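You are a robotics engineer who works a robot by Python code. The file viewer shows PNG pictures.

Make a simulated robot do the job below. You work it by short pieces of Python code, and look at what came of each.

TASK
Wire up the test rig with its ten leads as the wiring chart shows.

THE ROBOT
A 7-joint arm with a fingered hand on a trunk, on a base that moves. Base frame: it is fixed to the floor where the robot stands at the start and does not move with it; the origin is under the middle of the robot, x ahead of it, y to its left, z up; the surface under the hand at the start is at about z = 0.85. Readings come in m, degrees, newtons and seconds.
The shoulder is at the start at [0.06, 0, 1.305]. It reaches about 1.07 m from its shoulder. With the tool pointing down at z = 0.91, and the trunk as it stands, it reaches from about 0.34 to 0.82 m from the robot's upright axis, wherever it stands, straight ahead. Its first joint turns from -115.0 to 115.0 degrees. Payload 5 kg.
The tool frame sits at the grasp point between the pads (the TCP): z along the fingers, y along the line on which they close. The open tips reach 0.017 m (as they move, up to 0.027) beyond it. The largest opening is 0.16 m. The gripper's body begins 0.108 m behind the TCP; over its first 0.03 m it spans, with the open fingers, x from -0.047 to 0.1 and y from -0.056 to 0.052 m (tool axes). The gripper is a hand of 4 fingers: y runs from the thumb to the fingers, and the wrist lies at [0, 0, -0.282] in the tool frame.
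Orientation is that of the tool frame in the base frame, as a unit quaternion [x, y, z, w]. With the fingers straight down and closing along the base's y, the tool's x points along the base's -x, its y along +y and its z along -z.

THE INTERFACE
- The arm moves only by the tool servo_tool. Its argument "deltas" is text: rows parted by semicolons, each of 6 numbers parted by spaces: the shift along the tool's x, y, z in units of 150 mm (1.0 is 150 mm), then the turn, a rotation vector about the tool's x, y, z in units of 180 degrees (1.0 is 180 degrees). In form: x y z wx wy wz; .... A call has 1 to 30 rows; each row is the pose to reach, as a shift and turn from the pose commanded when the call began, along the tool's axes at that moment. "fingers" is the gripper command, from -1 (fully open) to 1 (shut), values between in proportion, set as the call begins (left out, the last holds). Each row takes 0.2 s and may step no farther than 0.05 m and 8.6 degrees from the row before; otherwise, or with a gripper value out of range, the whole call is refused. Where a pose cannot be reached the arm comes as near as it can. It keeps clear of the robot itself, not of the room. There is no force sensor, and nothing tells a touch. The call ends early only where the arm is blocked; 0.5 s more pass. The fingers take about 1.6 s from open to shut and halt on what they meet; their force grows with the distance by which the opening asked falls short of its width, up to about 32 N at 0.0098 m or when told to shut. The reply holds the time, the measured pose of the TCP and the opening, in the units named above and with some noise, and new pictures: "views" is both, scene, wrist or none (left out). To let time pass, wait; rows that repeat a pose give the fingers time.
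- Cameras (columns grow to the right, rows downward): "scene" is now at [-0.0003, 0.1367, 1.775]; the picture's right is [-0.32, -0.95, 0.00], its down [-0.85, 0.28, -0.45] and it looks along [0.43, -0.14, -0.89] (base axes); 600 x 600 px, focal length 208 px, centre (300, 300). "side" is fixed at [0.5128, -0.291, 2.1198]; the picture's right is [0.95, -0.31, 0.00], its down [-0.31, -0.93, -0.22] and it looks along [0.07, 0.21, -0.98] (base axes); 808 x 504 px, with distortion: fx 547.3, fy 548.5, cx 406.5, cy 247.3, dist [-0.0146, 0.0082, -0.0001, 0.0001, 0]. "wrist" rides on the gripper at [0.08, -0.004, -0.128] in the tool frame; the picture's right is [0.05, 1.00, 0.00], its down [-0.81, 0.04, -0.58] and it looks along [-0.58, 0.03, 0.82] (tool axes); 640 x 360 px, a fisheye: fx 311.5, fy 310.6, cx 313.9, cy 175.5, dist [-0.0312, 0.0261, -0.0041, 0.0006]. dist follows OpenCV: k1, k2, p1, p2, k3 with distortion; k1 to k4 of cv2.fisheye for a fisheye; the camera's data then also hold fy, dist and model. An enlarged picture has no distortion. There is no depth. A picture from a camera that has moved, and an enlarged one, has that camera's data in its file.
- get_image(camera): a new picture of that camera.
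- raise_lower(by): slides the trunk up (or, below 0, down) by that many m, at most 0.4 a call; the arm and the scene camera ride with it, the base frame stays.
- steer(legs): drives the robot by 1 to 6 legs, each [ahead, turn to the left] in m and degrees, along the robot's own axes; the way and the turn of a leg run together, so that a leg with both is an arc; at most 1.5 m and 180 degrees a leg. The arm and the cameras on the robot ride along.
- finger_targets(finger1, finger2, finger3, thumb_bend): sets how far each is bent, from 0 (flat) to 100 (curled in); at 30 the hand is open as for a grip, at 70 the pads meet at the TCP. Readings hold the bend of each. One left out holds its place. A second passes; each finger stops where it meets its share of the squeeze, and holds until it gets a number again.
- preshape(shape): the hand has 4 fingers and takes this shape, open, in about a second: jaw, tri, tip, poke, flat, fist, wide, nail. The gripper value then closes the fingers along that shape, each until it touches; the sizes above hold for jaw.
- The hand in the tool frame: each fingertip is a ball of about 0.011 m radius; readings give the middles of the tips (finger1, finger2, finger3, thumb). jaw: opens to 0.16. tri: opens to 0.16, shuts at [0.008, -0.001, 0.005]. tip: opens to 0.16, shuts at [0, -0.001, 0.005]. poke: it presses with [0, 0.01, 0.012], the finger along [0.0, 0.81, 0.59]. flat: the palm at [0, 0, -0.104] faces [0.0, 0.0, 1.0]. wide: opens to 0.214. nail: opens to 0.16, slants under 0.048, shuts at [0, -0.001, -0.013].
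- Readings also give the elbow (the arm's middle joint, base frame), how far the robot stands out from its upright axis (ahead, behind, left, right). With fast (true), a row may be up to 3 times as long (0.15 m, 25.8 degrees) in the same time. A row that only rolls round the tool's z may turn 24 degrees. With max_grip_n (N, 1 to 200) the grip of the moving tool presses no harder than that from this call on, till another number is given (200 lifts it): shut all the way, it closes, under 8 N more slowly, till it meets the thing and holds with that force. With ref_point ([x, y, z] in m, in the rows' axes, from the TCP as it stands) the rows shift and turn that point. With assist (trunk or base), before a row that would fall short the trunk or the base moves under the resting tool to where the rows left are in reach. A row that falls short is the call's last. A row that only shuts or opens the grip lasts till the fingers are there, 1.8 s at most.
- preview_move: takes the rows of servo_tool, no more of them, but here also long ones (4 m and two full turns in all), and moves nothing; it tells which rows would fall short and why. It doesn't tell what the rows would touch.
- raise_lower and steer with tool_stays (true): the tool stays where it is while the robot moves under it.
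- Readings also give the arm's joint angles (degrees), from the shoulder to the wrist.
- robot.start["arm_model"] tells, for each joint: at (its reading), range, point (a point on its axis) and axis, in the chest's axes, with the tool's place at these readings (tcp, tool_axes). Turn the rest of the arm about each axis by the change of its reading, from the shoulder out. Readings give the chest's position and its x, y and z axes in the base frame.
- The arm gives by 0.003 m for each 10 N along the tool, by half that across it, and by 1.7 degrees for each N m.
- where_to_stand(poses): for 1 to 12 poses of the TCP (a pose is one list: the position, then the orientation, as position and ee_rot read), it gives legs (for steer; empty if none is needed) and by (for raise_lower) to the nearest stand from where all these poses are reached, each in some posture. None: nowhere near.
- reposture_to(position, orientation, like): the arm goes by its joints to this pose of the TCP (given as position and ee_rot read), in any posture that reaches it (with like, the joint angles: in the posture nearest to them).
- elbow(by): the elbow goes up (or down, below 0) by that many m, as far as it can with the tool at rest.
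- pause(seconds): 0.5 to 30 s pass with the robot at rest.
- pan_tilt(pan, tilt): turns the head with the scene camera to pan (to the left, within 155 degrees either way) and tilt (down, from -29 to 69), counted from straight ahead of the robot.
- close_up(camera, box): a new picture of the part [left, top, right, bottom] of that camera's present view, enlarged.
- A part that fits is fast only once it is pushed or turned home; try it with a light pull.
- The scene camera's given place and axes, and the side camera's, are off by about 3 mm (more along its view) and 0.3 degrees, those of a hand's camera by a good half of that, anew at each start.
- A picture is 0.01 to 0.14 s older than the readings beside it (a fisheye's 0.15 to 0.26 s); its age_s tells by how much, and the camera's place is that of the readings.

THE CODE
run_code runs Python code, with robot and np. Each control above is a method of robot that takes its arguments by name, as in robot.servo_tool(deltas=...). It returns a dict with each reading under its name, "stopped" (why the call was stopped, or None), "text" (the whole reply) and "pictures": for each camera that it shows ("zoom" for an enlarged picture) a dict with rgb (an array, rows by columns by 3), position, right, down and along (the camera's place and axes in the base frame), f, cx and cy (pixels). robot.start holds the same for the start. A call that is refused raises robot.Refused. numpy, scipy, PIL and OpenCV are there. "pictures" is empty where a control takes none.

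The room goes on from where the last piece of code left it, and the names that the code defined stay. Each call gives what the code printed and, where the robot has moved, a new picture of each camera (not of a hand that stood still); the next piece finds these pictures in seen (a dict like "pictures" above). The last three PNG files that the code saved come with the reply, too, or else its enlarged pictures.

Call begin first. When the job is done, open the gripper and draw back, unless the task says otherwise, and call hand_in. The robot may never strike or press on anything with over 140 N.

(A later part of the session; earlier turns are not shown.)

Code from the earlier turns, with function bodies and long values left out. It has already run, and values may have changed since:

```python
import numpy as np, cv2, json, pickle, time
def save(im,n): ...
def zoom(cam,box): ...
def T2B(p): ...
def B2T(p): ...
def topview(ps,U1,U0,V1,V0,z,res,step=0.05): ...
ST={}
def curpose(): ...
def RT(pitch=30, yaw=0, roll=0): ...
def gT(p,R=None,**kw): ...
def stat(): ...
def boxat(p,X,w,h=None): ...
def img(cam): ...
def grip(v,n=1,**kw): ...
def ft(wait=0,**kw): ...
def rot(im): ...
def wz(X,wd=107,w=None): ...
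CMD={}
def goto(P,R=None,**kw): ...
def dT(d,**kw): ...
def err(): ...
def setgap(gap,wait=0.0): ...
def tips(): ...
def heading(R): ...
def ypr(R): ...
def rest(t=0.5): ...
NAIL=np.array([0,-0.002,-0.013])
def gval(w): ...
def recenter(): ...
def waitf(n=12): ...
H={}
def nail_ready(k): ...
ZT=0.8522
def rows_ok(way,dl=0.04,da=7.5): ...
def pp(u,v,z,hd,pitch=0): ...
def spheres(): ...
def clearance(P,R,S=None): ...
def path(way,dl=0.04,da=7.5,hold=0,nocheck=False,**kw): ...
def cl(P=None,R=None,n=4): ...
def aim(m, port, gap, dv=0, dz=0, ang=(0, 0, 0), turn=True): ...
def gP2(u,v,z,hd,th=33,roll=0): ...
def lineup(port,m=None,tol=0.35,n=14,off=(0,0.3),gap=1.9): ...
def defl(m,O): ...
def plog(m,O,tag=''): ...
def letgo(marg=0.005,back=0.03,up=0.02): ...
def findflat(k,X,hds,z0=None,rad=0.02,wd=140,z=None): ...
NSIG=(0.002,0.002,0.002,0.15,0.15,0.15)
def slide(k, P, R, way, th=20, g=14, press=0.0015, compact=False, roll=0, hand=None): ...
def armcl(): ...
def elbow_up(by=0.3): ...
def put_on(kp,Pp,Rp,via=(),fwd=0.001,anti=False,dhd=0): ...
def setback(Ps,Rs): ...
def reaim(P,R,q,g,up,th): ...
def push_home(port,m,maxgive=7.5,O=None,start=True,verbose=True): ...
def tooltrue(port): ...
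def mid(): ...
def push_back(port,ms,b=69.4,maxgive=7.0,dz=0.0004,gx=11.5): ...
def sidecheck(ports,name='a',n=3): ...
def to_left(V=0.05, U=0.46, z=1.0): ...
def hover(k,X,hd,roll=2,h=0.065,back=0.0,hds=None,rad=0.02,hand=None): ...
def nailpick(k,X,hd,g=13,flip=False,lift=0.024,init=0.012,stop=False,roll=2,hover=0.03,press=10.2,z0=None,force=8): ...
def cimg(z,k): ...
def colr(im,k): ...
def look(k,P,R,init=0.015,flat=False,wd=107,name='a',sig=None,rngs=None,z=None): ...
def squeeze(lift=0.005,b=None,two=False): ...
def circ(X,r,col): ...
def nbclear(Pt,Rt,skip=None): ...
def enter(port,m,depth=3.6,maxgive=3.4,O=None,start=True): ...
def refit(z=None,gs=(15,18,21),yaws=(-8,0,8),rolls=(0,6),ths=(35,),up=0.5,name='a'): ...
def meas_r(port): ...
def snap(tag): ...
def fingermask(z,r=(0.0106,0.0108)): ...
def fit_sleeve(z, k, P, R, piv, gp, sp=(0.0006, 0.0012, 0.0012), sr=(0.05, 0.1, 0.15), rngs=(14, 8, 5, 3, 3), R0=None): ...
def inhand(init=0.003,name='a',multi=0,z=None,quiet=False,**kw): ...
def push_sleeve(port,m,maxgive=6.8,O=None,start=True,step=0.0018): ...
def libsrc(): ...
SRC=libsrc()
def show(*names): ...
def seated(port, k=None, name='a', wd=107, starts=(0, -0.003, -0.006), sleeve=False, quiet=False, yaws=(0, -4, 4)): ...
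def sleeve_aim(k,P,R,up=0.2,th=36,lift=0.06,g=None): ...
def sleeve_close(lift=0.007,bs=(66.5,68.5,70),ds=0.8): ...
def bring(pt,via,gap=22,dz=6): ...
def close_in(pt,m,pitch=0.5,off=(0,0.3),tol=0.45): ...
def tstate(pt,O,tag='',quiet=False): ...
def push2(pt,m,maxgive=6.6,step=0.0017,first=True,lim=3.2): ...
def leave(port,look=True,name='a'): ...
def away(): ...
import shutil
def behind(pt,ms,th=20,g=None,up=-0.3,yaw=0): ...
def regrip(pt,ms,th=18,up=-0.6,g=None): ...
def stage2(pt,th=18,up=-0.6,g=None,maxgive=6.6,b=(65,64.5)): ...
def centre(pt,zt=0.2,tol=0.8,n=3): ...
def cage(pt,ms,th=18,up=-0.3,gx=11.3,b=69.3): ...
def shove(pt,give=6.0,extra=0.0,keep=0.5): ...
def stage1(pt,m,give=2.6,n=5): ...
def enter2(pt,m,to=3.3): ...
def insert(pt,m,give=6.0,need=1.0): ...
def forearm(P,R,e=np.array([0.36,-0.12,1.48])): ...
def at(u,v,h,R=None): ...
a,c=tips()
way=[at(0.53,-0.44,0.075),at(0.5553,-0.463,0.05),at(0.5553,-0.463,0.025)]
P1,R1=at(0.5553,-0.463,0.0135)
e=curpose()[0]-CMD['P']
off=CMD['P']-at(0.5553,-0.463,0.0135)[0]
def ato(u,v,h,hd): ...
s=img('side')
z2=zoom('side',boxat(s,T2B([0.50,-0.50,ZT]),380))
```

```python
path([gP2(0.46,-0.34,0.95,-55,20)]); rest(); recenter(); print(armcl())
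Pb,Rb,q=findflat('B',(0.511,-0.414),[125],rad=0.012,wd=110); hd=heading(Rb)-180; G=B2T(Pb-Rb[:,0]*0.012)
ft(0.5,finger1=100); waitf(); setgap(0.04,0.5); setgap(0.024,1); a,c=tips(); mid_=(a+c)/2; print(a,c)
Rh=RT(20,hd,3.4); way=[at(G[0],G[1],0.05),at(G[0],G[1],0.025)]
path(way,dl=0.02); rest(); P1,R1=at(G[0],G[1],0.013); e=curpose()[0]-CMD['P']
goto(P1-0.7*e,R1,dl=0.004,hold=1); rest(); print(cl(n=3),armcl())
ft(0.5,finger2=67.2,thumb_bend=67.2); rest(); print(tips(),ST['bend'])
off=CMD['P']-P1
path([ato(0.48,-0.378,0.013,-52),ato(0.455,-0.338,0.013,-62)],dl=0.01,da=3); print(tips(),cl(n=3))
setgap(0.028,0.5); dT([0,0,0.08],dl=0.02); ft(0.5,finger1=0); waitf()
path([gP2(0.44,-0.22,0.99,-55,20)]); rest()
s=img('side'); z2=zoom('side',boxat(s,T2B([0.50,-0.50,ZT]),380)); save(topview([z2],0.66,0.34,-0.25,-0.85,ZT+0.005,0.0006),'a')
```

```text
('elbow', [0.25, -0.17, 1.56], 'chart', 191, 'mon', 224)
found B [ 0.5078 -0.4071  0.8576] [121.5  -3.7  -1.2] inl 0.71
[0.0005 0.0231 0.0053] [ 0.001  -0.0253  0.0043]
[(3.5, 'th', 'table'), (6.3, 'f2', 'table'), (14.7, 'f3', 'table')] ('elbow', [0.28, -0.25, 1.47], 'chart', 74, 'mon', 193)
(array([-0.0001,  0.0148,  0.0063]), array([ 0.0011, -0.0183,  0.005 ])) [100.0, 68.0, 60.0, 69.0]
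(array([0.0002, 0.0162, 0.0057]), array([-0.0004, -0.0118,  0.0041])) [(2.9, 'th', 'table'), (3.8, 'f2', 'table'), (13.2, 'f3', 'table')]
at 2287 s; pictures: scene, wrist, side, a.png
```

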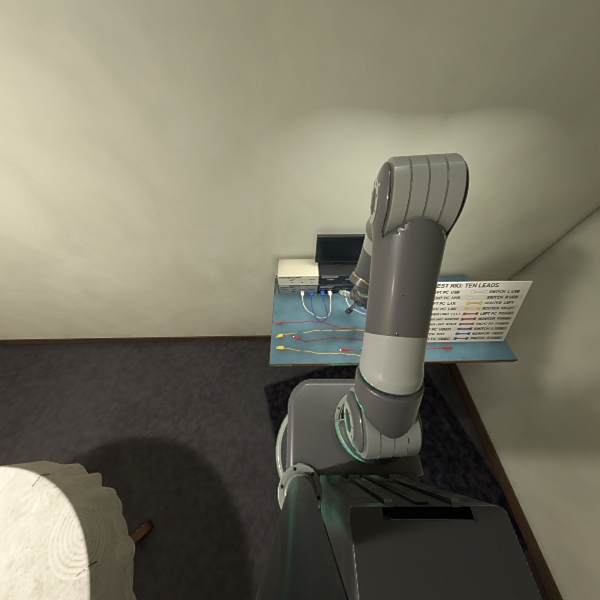

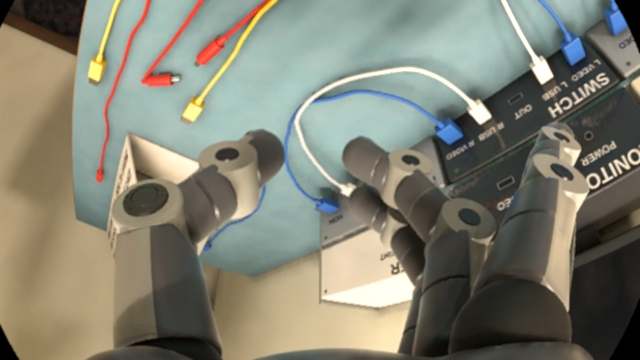

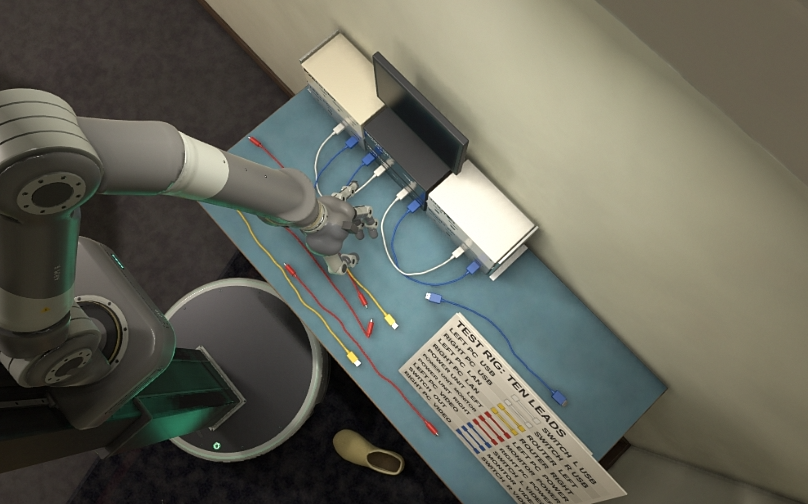

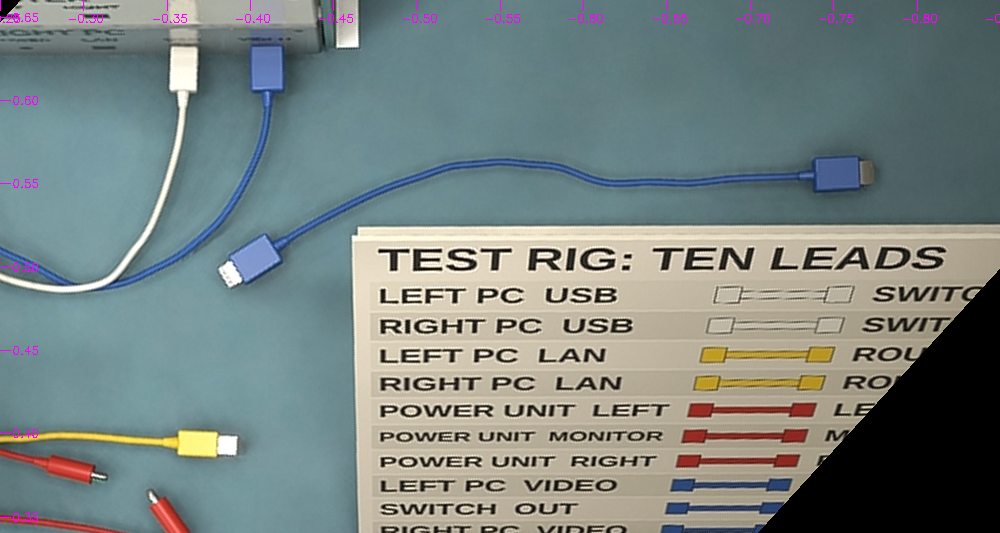

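```python
gT([0.46,-0.10,1.02],RT(20,0)); nail_ready('B'); to_left(-0.08,0.44,1.0); stat(); print(armcl())
S=spheres()
for hd in (105,120):
  for pitch in (0,-5,-10):
    for roll in (3,6):
        R=RT(pitch,hd,roll); P=T2B([0.505,-0.403,ZT+0.012])-R@NAIL
        c=[(round(d),n,o) for d,n,o in clearance(P,R,S) if not(o=='table' and n in('th','f2'))][:4]; print(hd,pitch,roll,c,round(forearm(P,R,np.array([0.33,0.0,1.35]))))
R=RT(-5,118,5); way=[(T2B([0.46,-0.25,0.98]),RT(5,105)),(T2B([0.49,-0.37,ZT+0.08])-R@NAIL,R),(T2B([0.505,-0.403,ZT+0.012])-R@NAIL,R)]; print(rows_ok(way))
```

```text
T pos [ 0.4412 -0.0809  1.0033] z [-0.0356  0.4958 -0.8677] y [-0.9988  0.0123  0.0481] w 0.0298 bend [3.0, 68.0, 2.0, 53.0] q [-17.6, 47.7, -41.3, 114.0, -91.7, -78.3, -43.9] t 2299.5
('elbow', [0.28, -0.01, 1.53], 'chart', 227, 'mon', 183)
105 0 3 [(8, 'f1', 'table'), (8, 'f3', 'table'), (19, 'wrist', 'chart'), (20, 'cam', 'chart')] 20
105 0 6 [(14, 'f1', 'table'), (14, 'f3', 'table'), (24, 'cam', 'chart'), (25, 'f1', 'chart')] 28
105 -5 3 [(5, 'f3', 'table'), (10, 'f1', 'table'), (26, 'f1', 'chart'), (30, 'cam', 'chart')] 38
105 -5 6 [(11, 'f3', 'table'), (17, 'f1', 'table'), (24, 'f1', 'chart'), (33, 'cam', 'chart')] 45
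105 -10 3 [(2, 'f3', 'table'), (13, 'f1', 'table'), (25, 'f1', 'chart'), (41, 'cam', 'chart')] 58
105 -10 6 [(9, 'f3', 'table'), (19, 'f1', 'table'), (23, 'f1', 'chart'), (43, 'cam', 'chart')] 64
120 0 3 [(8, 'f1', 'table'), (8, 'f3', 'table'), (18, 'f1', 'chart'), (21, 'wrist', 'chart')] 22
120 0 6 [(14, 'f1', 'table'), (14, 'f3', 'table'), (18, 'f1', 'chart'), (26, 'f3', 'chart')] 32
120 -5 3 [(5, 'f3', 'table'), (10, 'f1', 'table'), (18, 'f1', 'chart'), (29, 'f3', 'chart')] 38
120 -5 6 [(11, 'f3', 'table'), (17, 'f1', 'table'), (19, 'f1', 'chart'), (27, 'f3', 'chart')] 47
120 -10 3 [(2, 'f3', 'table'), (13, 'f1', 'table'), (19, 'f1', 'chart'), (30, 'f3', 'chart')] 56
120 -10 6 [(9, 'f3', 'table'), (19, 'f1', 'chart'), (19, 'f1', 'table'), (28, 'f3', 'chart')] 63
True
at 2299 s; pictures: scene, wrist, side
```

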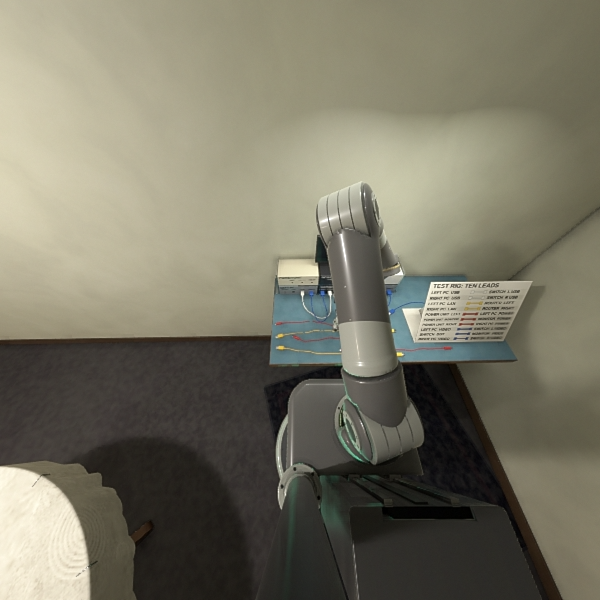

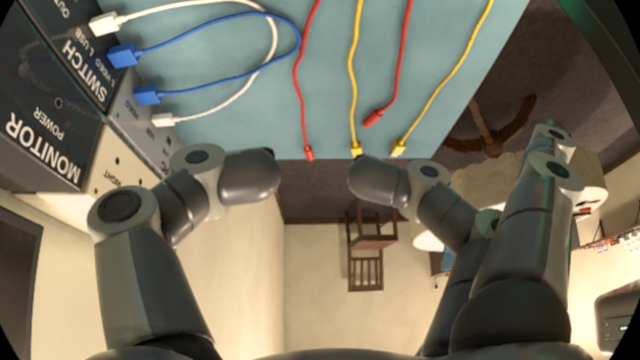

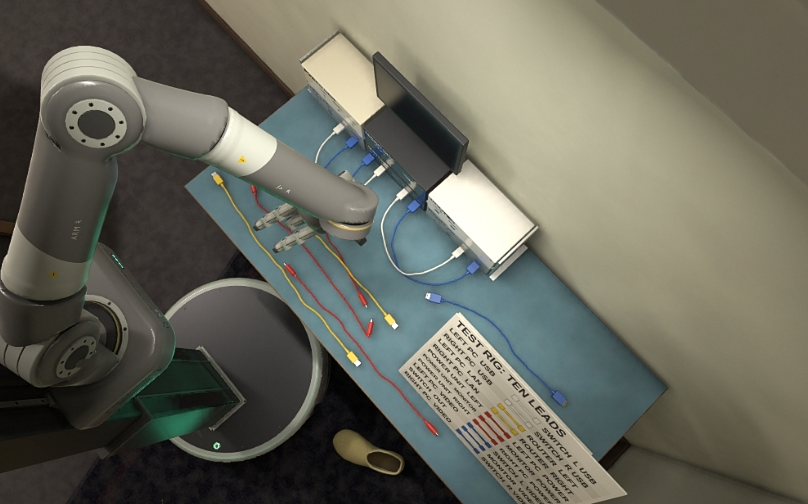

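```python
s=SRC['nailpick'][1].replace("z0=None,force=8):","z0=None,force=8,pitch=0,top=0.02):").replace("RT(0,hd+fl,roll)","RT(pitch,hd+fl,roll)").replace("[0,0,0.02],Rh)","[0,0,top],Rh)")
open('lib62.py','w').write(s+'\n'); exec(s)
R=RT(-6,118,5); way=[(T2B([0.46,-0.22,0.97]),RT(0,105,3)),(T2B([0.47,-0.32,ZT+0.055])-R@NAIL,R)]
print(rows_ok(way)); path(way,dl=0.03); rest(); print(armcl(),cl())
path([(T2B([0.505,-0.40,ZT+0.045])-R@NAIL,R)],dl=0.015); rest(); print(armcl(),cl())
```

```text
True
('elbow', [0.35, -0.01, 1.41], 'chart', 135, 'mon', 151) [(41.0, 'th', 'table'), (46.7, 'f2', 'table'), (50.9, 'f1', 'chart'), (54.6, 'f3', 'table')]
('elbow', [0.36, -0.07, 1.38], 'chart', 60, 'mon', 144) [(17.2, 'f1', 'chart'), (23.9, 'f3', 'chart'), (30.2, 'th', 'table'), (35.9, 'f2', 'table')]
at 2304 s; pictures: scene, wrist, side
```

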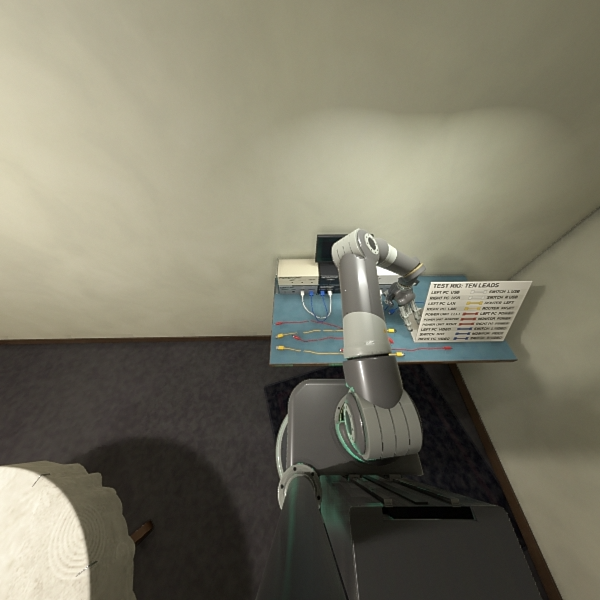

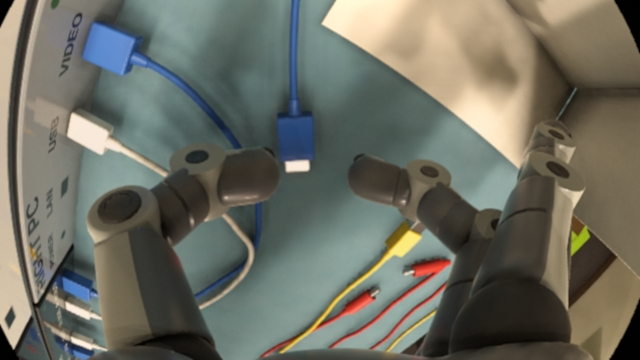

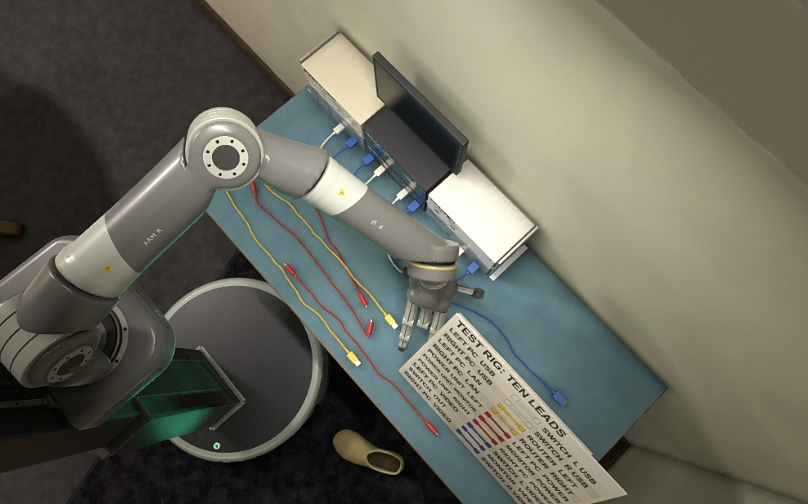

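```python
grip(gval(0.026),n=3); waitf()
ok=nailpick('B',(0.498,-0.392),120,g=15,roll=4.5,pitch=-6,press=13,top=0.002,lift=0.016); print(ok,armcl(),cl())
```

```text
found B [ 0.4992 -0.3898  0.8582] [121.5   0.3  -0.1] inl 0.82
[-13.8   0.    8.4] h 13.8 inl 0.90
   in hand [-15.1   2.9  -7.8] [-1.2 -4.7 12.9] inl 0.75 sc 152 T [ 0.4969 -0.392   0.872 ] [123.    1.   -8.4]
gap 36.6 [14.0, 72.0, 14.0, 57.0]
True ('elbow', [0.37, -0.08, 1.37], 'chart', 52, 'mon', 150) [(14.3, 'f3', 'table'), (16.7, 'th', 'table'), (18.0, 'f2', 'table'), (20.0, 'f1', 'table')]
at 2316 s; pictures: scene, wrist, side, a.png
```

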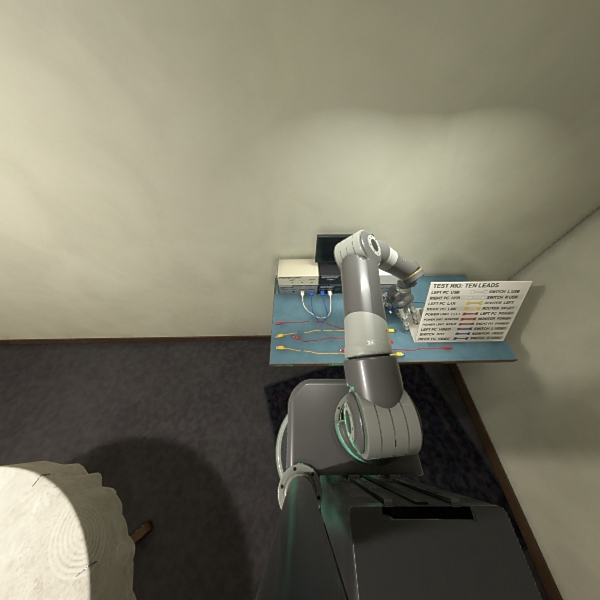

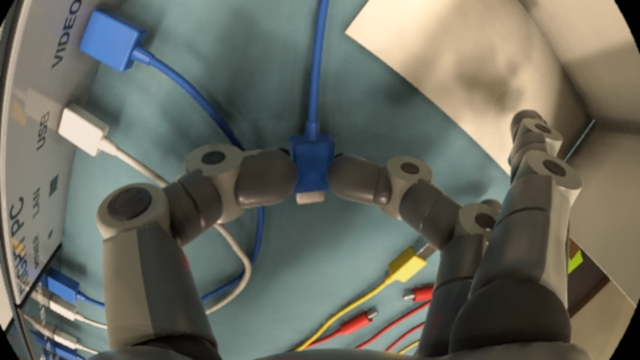

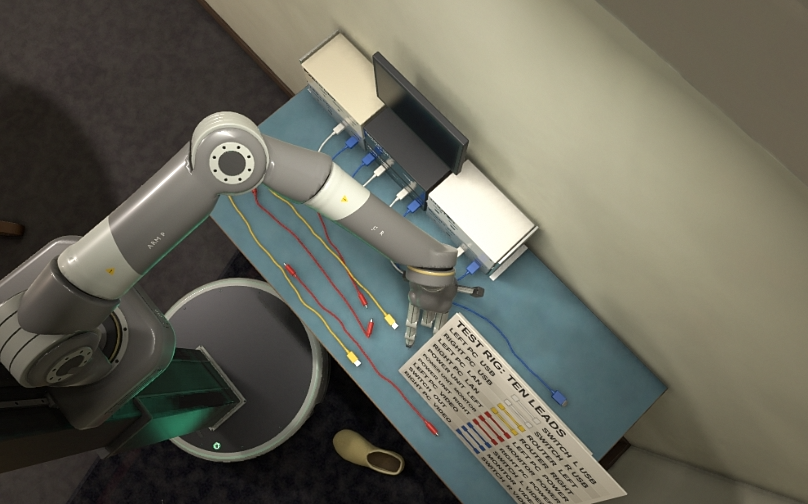

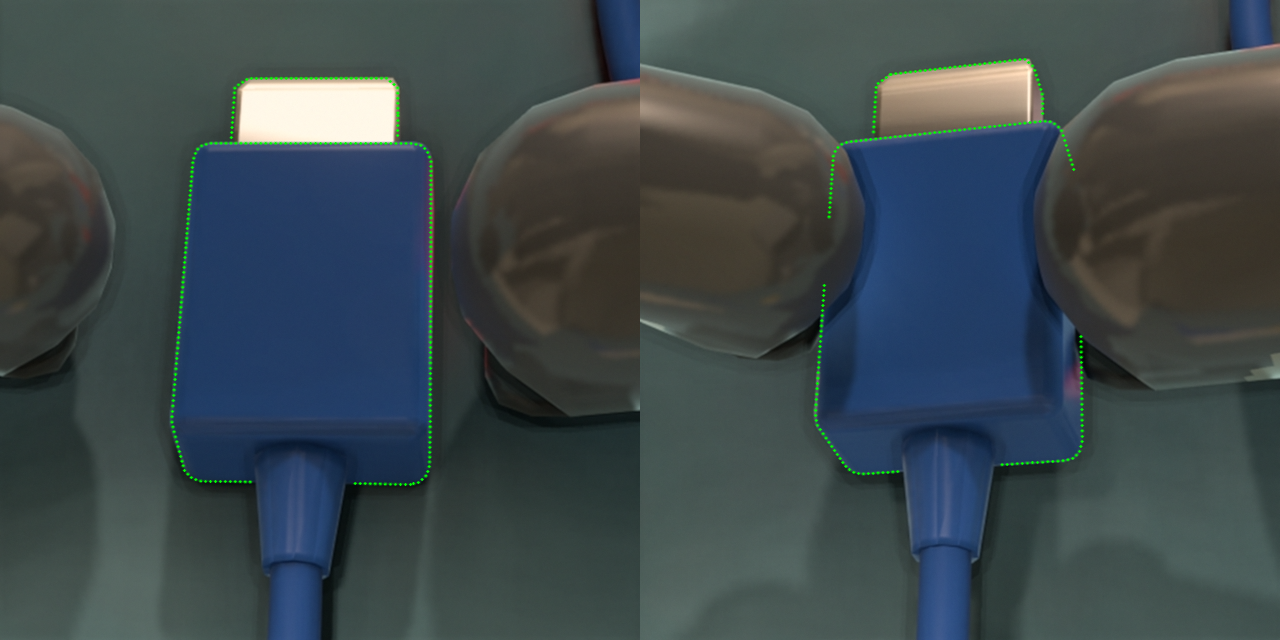

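```python
way=[(CMD['P']+T2B([-0.02,0.04,0.004]),CMD['R']),pp(0.455,-0.27,0.882,105),pp(0.45,-0.13,0.882,97)]
print(rows_ok(way,dl=0.012,da=4)); path(way,dl=0.012,da=4); rest(); q=inhand(init=0.004,sig=NSIG,name=None); print(armcl())
s=img('side'); z2=zoom('side',boxat(s,T2B([0.50,-0.45,ZT]),380)); save(topview([z2],0.66,0.34,-0.20,-0.70,ZT+0.005,0.0006),'a')
```

```text
True
   in hand [-15.5   2.9  -7.2] [-1.1 -5.3 13.3] inl 0.82 sc 164 T [ 0.4493 -0.1292  0.8844] [97.2 -0.7  0.2]
('elbow', [0.31, 0.11, 1.4], 'chart', 300, 'mon', 115)
at 2322 s; pictures: scene, wrist, side, a.png
```

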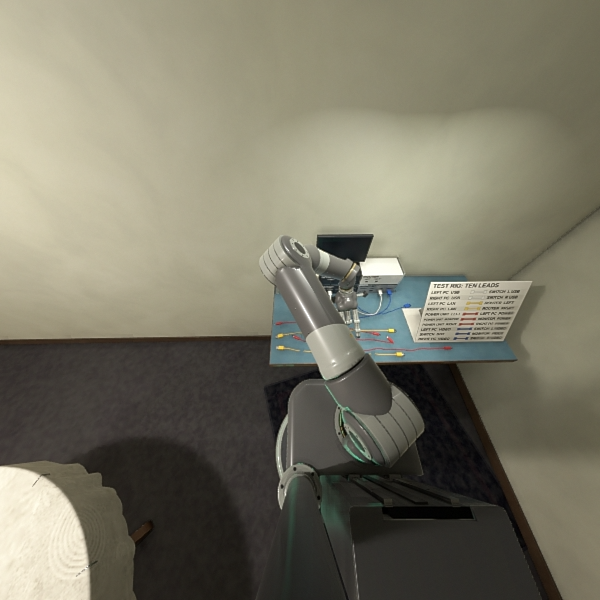

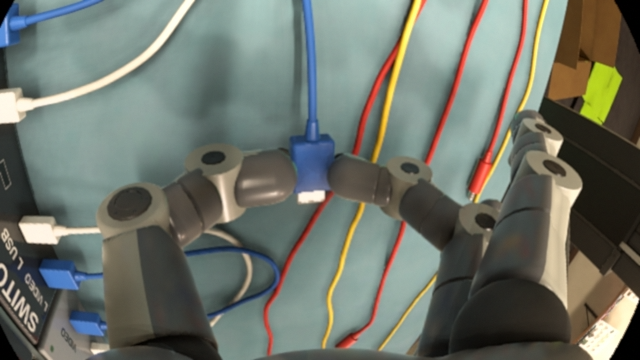

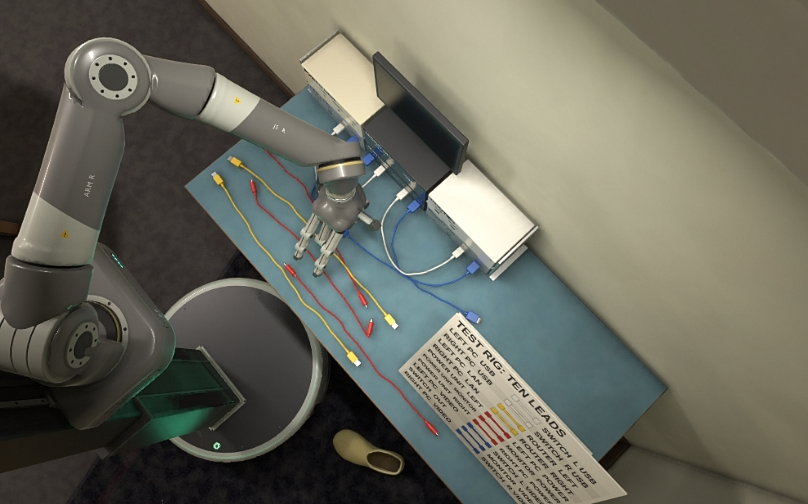

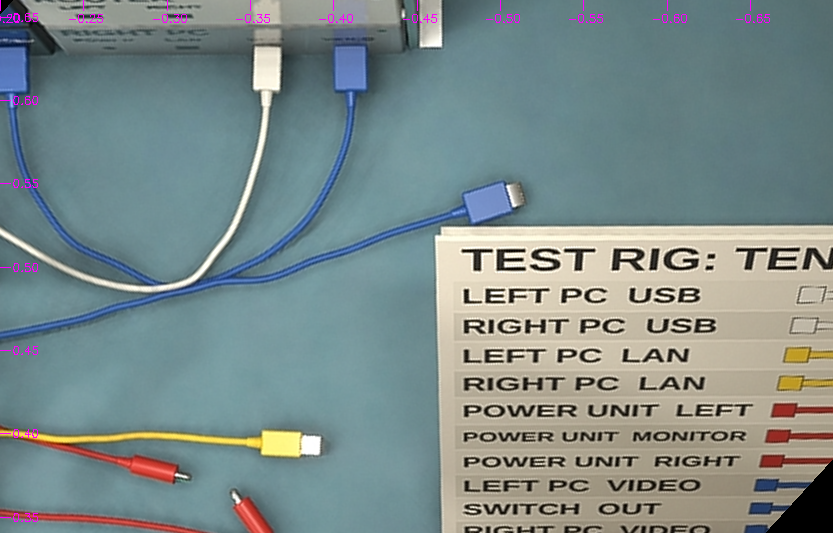

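```python
way=[pp(0.475,-0.075,0.884,95),pp(0.38,-0.05,0.888,110),pp(0.37,0.03,0.892,105)]
print(rows_ok(way,dl=0.012,da=4)); path(way,dl=0.012,da=4); rest(); q=inhand(init=0.004,sig=NSIG,name=None)
s=img('side'); z2=zoom('side',boxat(s,T2B([0.50,-0.35,ZT]),380)); save(topview([z2],0.66,0.34,-0.10,-0.60,ZT+0.005,0.0006),'b')
path([pp(0.39,0.12,0.895,103)],dl=0.012); rest(); recenter(); print(armcl())
save(rot(wz(T2B([0.377,0.17,ZT]),160)['rgb']),'a')
```

```text
True
   in hand [-15.4   2.9  -7.3] [-1.2 -5.2 13.1] inl 0.78 sc 166 T [0.3693 0.0296 0.8951] [105.4  -0.1   0.6]
('elbow', [0.18, 0.23, 1.44], 'chart', 559, 'mon', 219)
at 2329 s; pictures: scene, wrist, side, b.png, a.png
```

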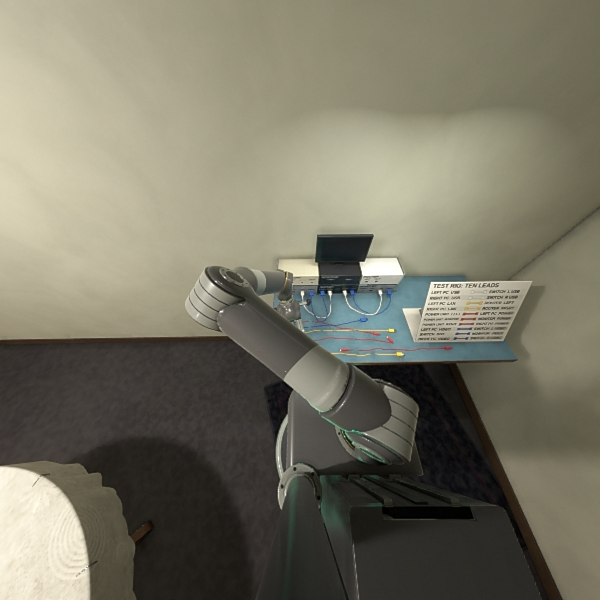

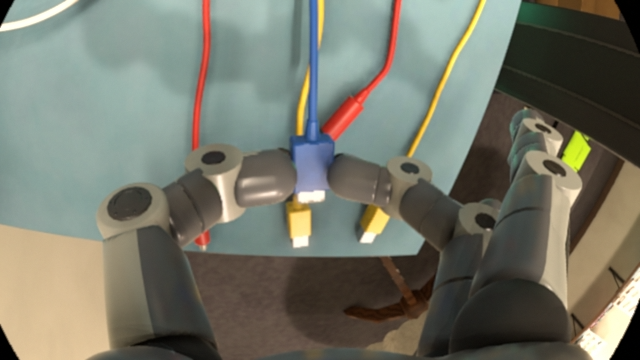

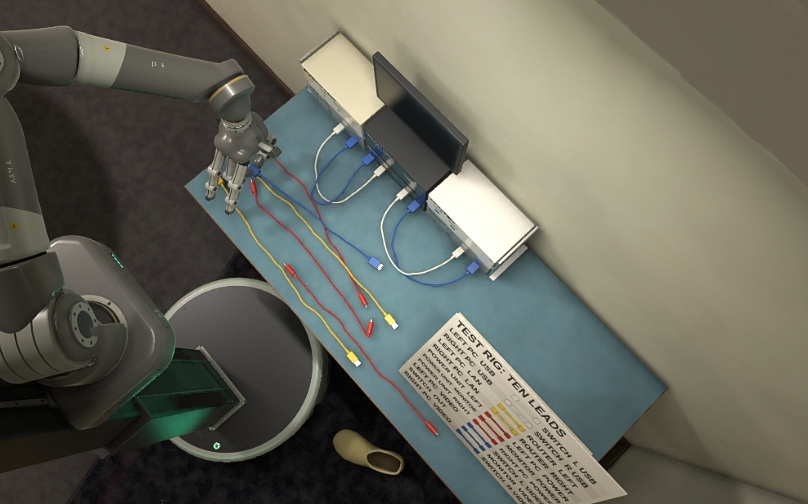

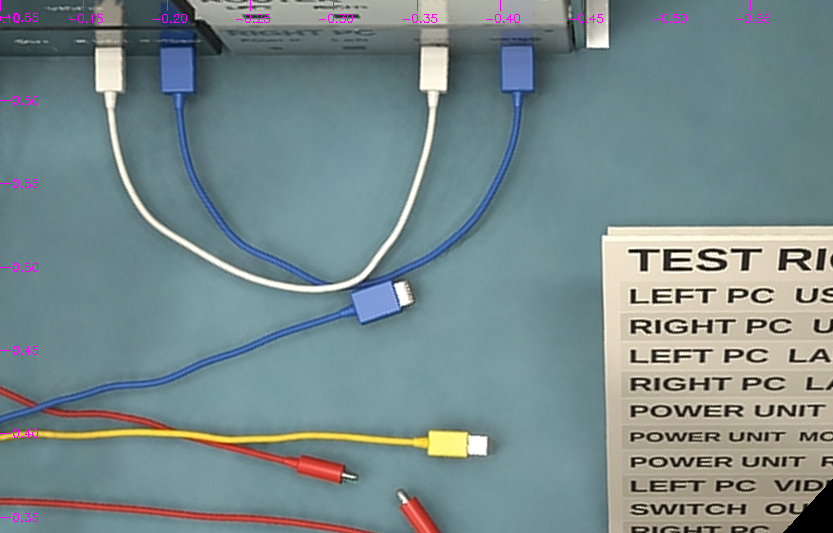

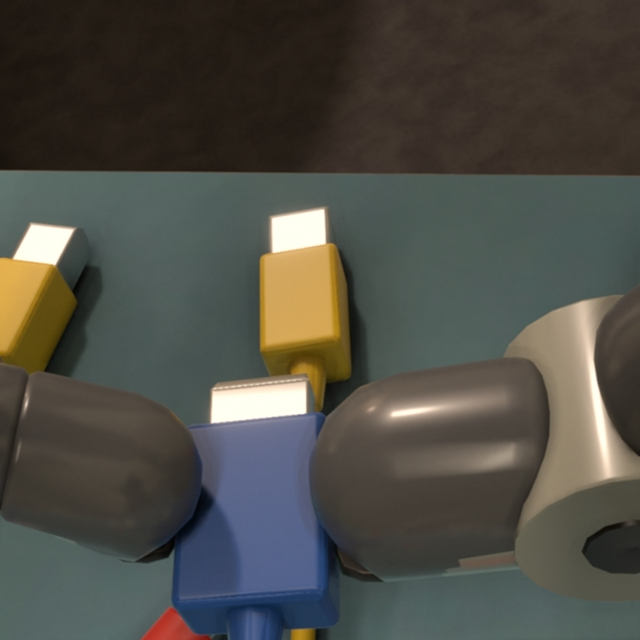

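```python
Py,Ry,q=findflat('Y',(0.377,0.169),[105],rad=0.01)
P,R=put_on('Y',Py,Ry,via=[pp(0.382,0.16,0.887,104)],fwd=0.0)
shutil.copy('a.png','b.png')
d=Ry.T@(P-Py)*1000; print(d.round(1))
if abs(ypr(R)[2])<6 and B2T(P)[2]>0.867 and d[0]<6: sleeve_aim('B',P,R,th=21,up=-0.3); print(armcl())
```

```text
found Y [0.3732 0.1789 0.8609] [104.9   2.1  -0.7] inl 0.83
   in hand [-15.5   2.9  -7.2] [-0.8 -5.5 13.2] inl 0.78 sc 166 T [0.3727 0.1797 0.8728] [105.1  -0.1  -0.3]
plug B T [0.3722 0.1793 0.8727] ypr [105.6  -0.7  -0.4] inl 0.89 n 291
moved [-0.7  0.9  1.2] 0.6
[ 0.3  0.7 11.9]
hand [0.0, 62.0, 100.0, 62.0] (array([0.0008, 0.0272, 0.0072]), array([-0.0003, -0.0289,  0.0036]))
plug B T [0.3724 0.1786 0.871 ] ypr [105.4  -2.8  -0. ] inl 0.79 n 226
plug B T [0.3718 0.1782 0.8719] ypr [105.3  -2.   -0.1] inl 0.78 n 209
plug B T [0.3729 0.1781 0.8721] ypr [105.5  -2.1  -0.1] inl 0.79 n 209
(array([-34.9555,   1.0463,  -0.4523]), array([ 0.1, 21.3, -0. ])) [(4.0, 'f2', 'table'), (6.7, 'th', 'table'), (14.8, 'f1', 'table')]
plug B T [0.3722 0.1784 0.8714] ypr [105.5  -2.   -0. ] inl 0.79 n 208
(array([-36.2081,   0.2856,  -0.35  ]), array([ 0.1, 21.3, -0. ])) [ 0.6258  0.2861 -1.008 ]
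('elbow', [0.25, 0.15, 1.47], 'chart', 452, 'mon', 218)
at 2352 s; pictures: scene, wrist, side, b.png, a.png
```

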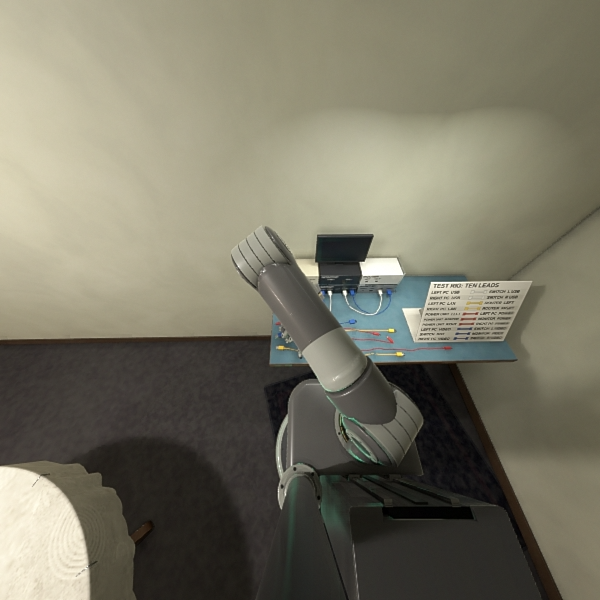

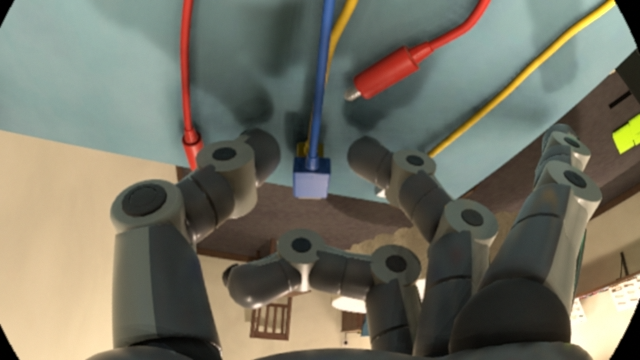

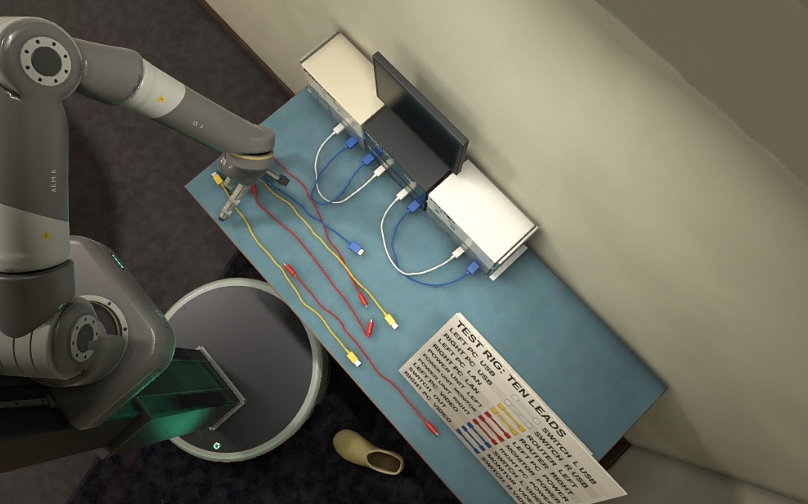

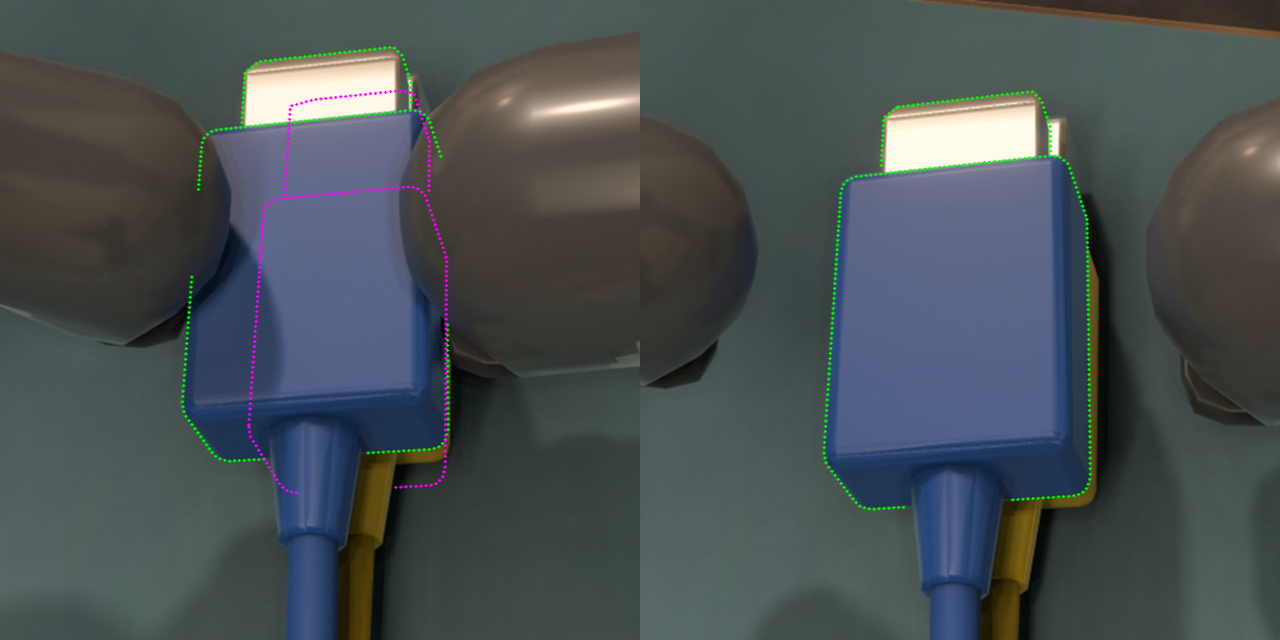

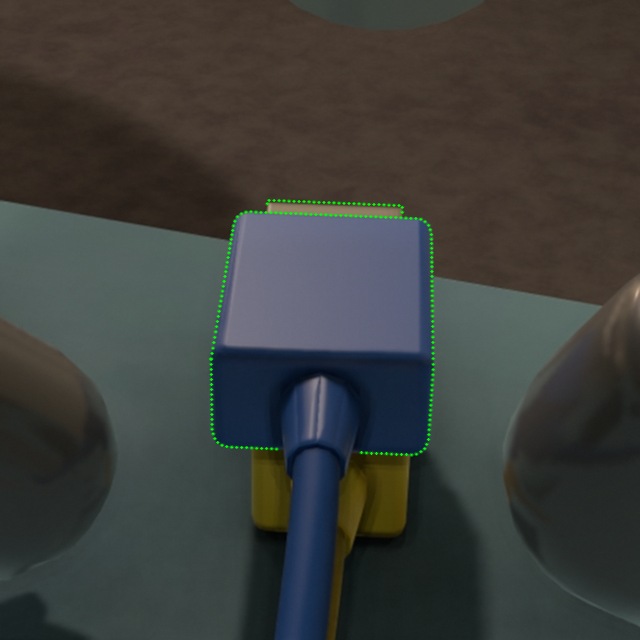

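```python
q=sleeve_close(ds=1.5); shutil.copy('a.png','b.png')
if q['inl']>0.7 and abs(ypr(H['R'])[1])<8:
    pt='SW_OUT'
    m=bring(pt,[pp(0.378,0.168,0.905,100),pp(0.45,0.06,0.92,45),pp(0.53,-0.09,0.915,4),pp(0.565,-0.128,0.90,0)]); im1=m['im']
    m=close_in(pt,m); print(m['tip'].round(1),m['rel'].round(1),cl(n=3)); save(np.hstack([im1,m['im']]),'a')
```

```text
d 23.8 23.8 [ 0.4 10.9  5.5] [ -0.2 -12.9   4.4]
   in hand [-37.2  -0.6  -0. ] [-0.7 20.  -0. ] inl 0.95 sc 186 n 174 T [0.3717 0.1785 0.879 ] [106.2  -3.3  -0.1]
('elbow', [0.31, 0.02, 1.48], 'chart', 285, 'mon', 166)
SW_OUT tip [-22.1   0.5   6.9] sh [-31.1   0.3   6.7] ypr [ 1.2 -1.2  1.2] | hand [-36.8  -0.    0.6] [-1.4 18.9 -1.2] inl 0.94 n 30 e 4.1
SW_OUT tip [-7.8  0.2 -0.9] sh [-16.8   0.3  -0.4] ypr [-1.1  3.1 -0.6] | hand [-36.4  -0.6  -1.4] [-0.5 21.9 -0.7] inl 0.94 n 27 e 4.3
lineup 3 [[-4.9, -0.3, 0.2], [-2.0, -0.1, -1.5], [-2.1, 0.1, -0.1]] [0.1 3.8 0.4]
[(np.float64(13.4), 'f2', 'SW_LUSB'), (np.float64(14.4), 'th', 'SW_RUSB'), (np.float64(36.1), 'f1', 'LPC_VIDEO')]
[-2.1  0.1  0.2] [-36.2  -0.4  -3.2  -0.9  25.1  -0.8] [(10.6, 'f2', 'table'), (11.1, 'th', 'table'), (19.9, 'f1', 'table')]
at 2368 s; pictures: scene, wrist, side, b.png, a.png
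```

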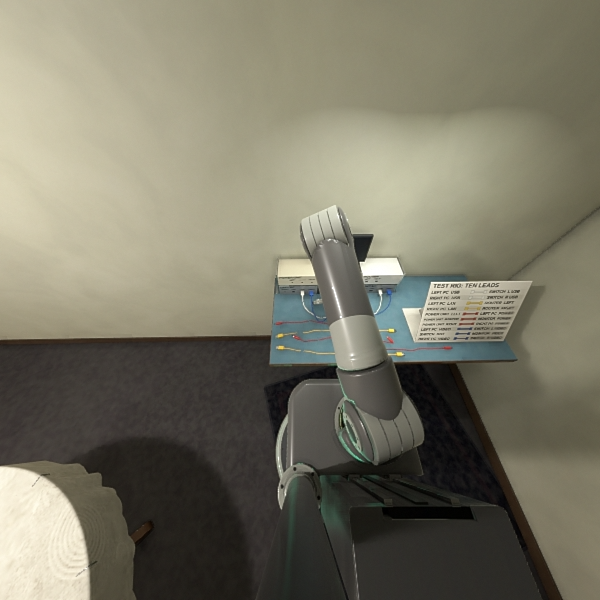

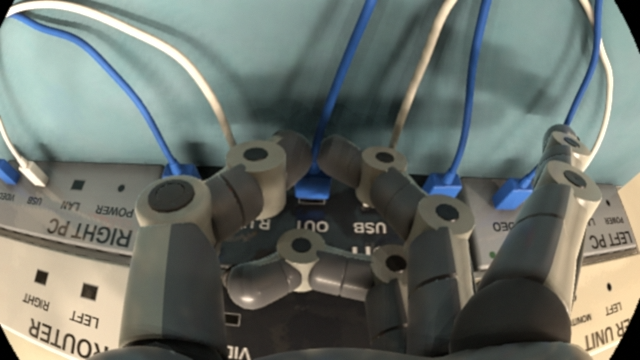

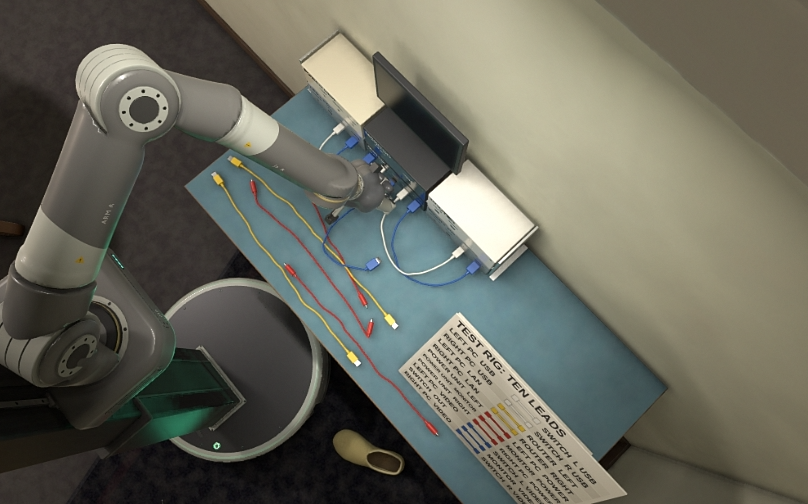

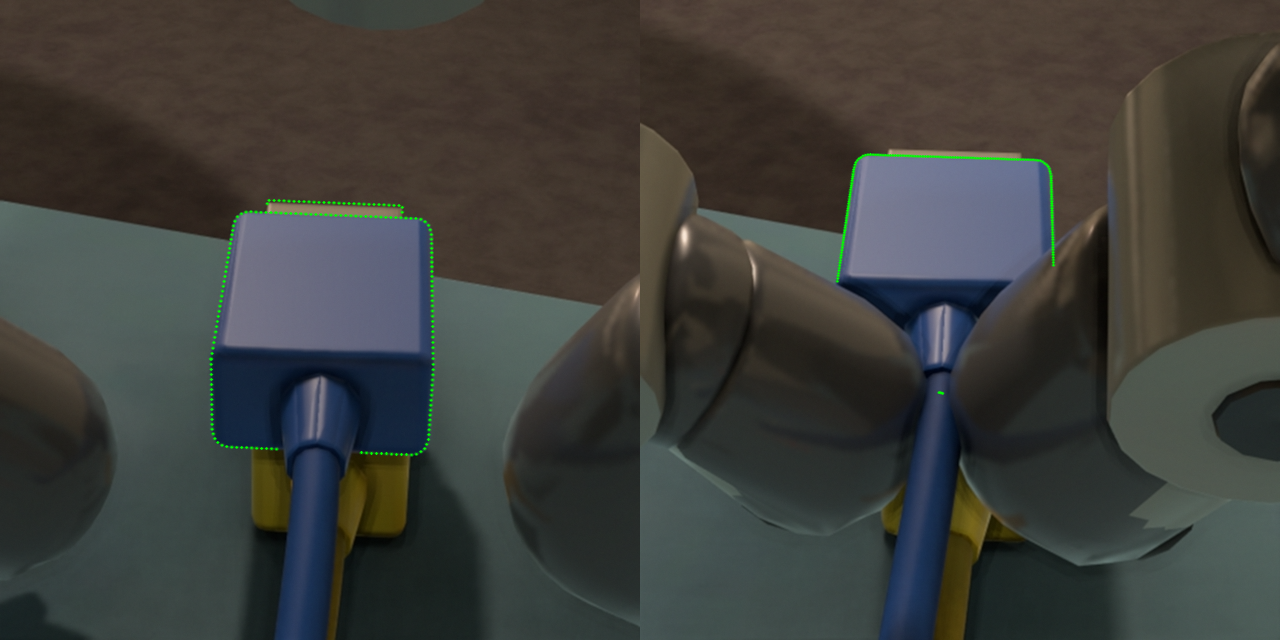

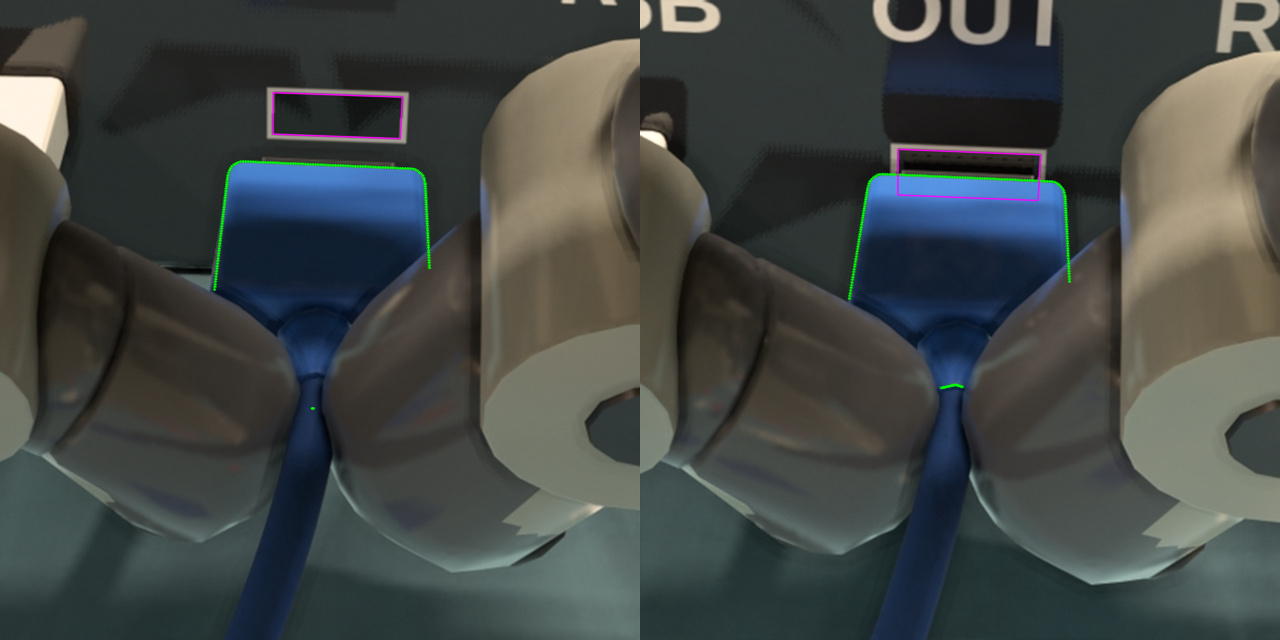

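```python
goto(*aim(m,pt,4,dz=0.4,ang=(0,0.8,0)),dl=0.004,hold=1); rest(); m=lineup(pt,off=(0,0.5),tol=0.45); print(m['rel'].round(1)); save(m['im'],'b')
ok=insert(pt,m)
```

```text
lineup 13 [[-1.8, 0.1, 0.7], [-1.8, 0.2, 0.7], [-1.2, 0.3, 0.6]] [-0.6 -6.1  2.1]
[-36.5  -0.4  -3.2  -0.1  18.3  -2.5]
start pinch [-46.    0.4  -6.9] mid [-46.1   0.4  -6.9] give [ 0.7  0.4 -0.3] tips [10.9  5.5] [-12.9   4.4]
entered pinch [-44.    0.1  -7.3] mid [-44.1   0.1  -7.3] give [-2.5  0.1 -0.7] tips [10.9  5.5] [-12.9   4.4]
depth 0.8
at 2383 s; pictures: scene, wrist, side, b.png, a.png
```

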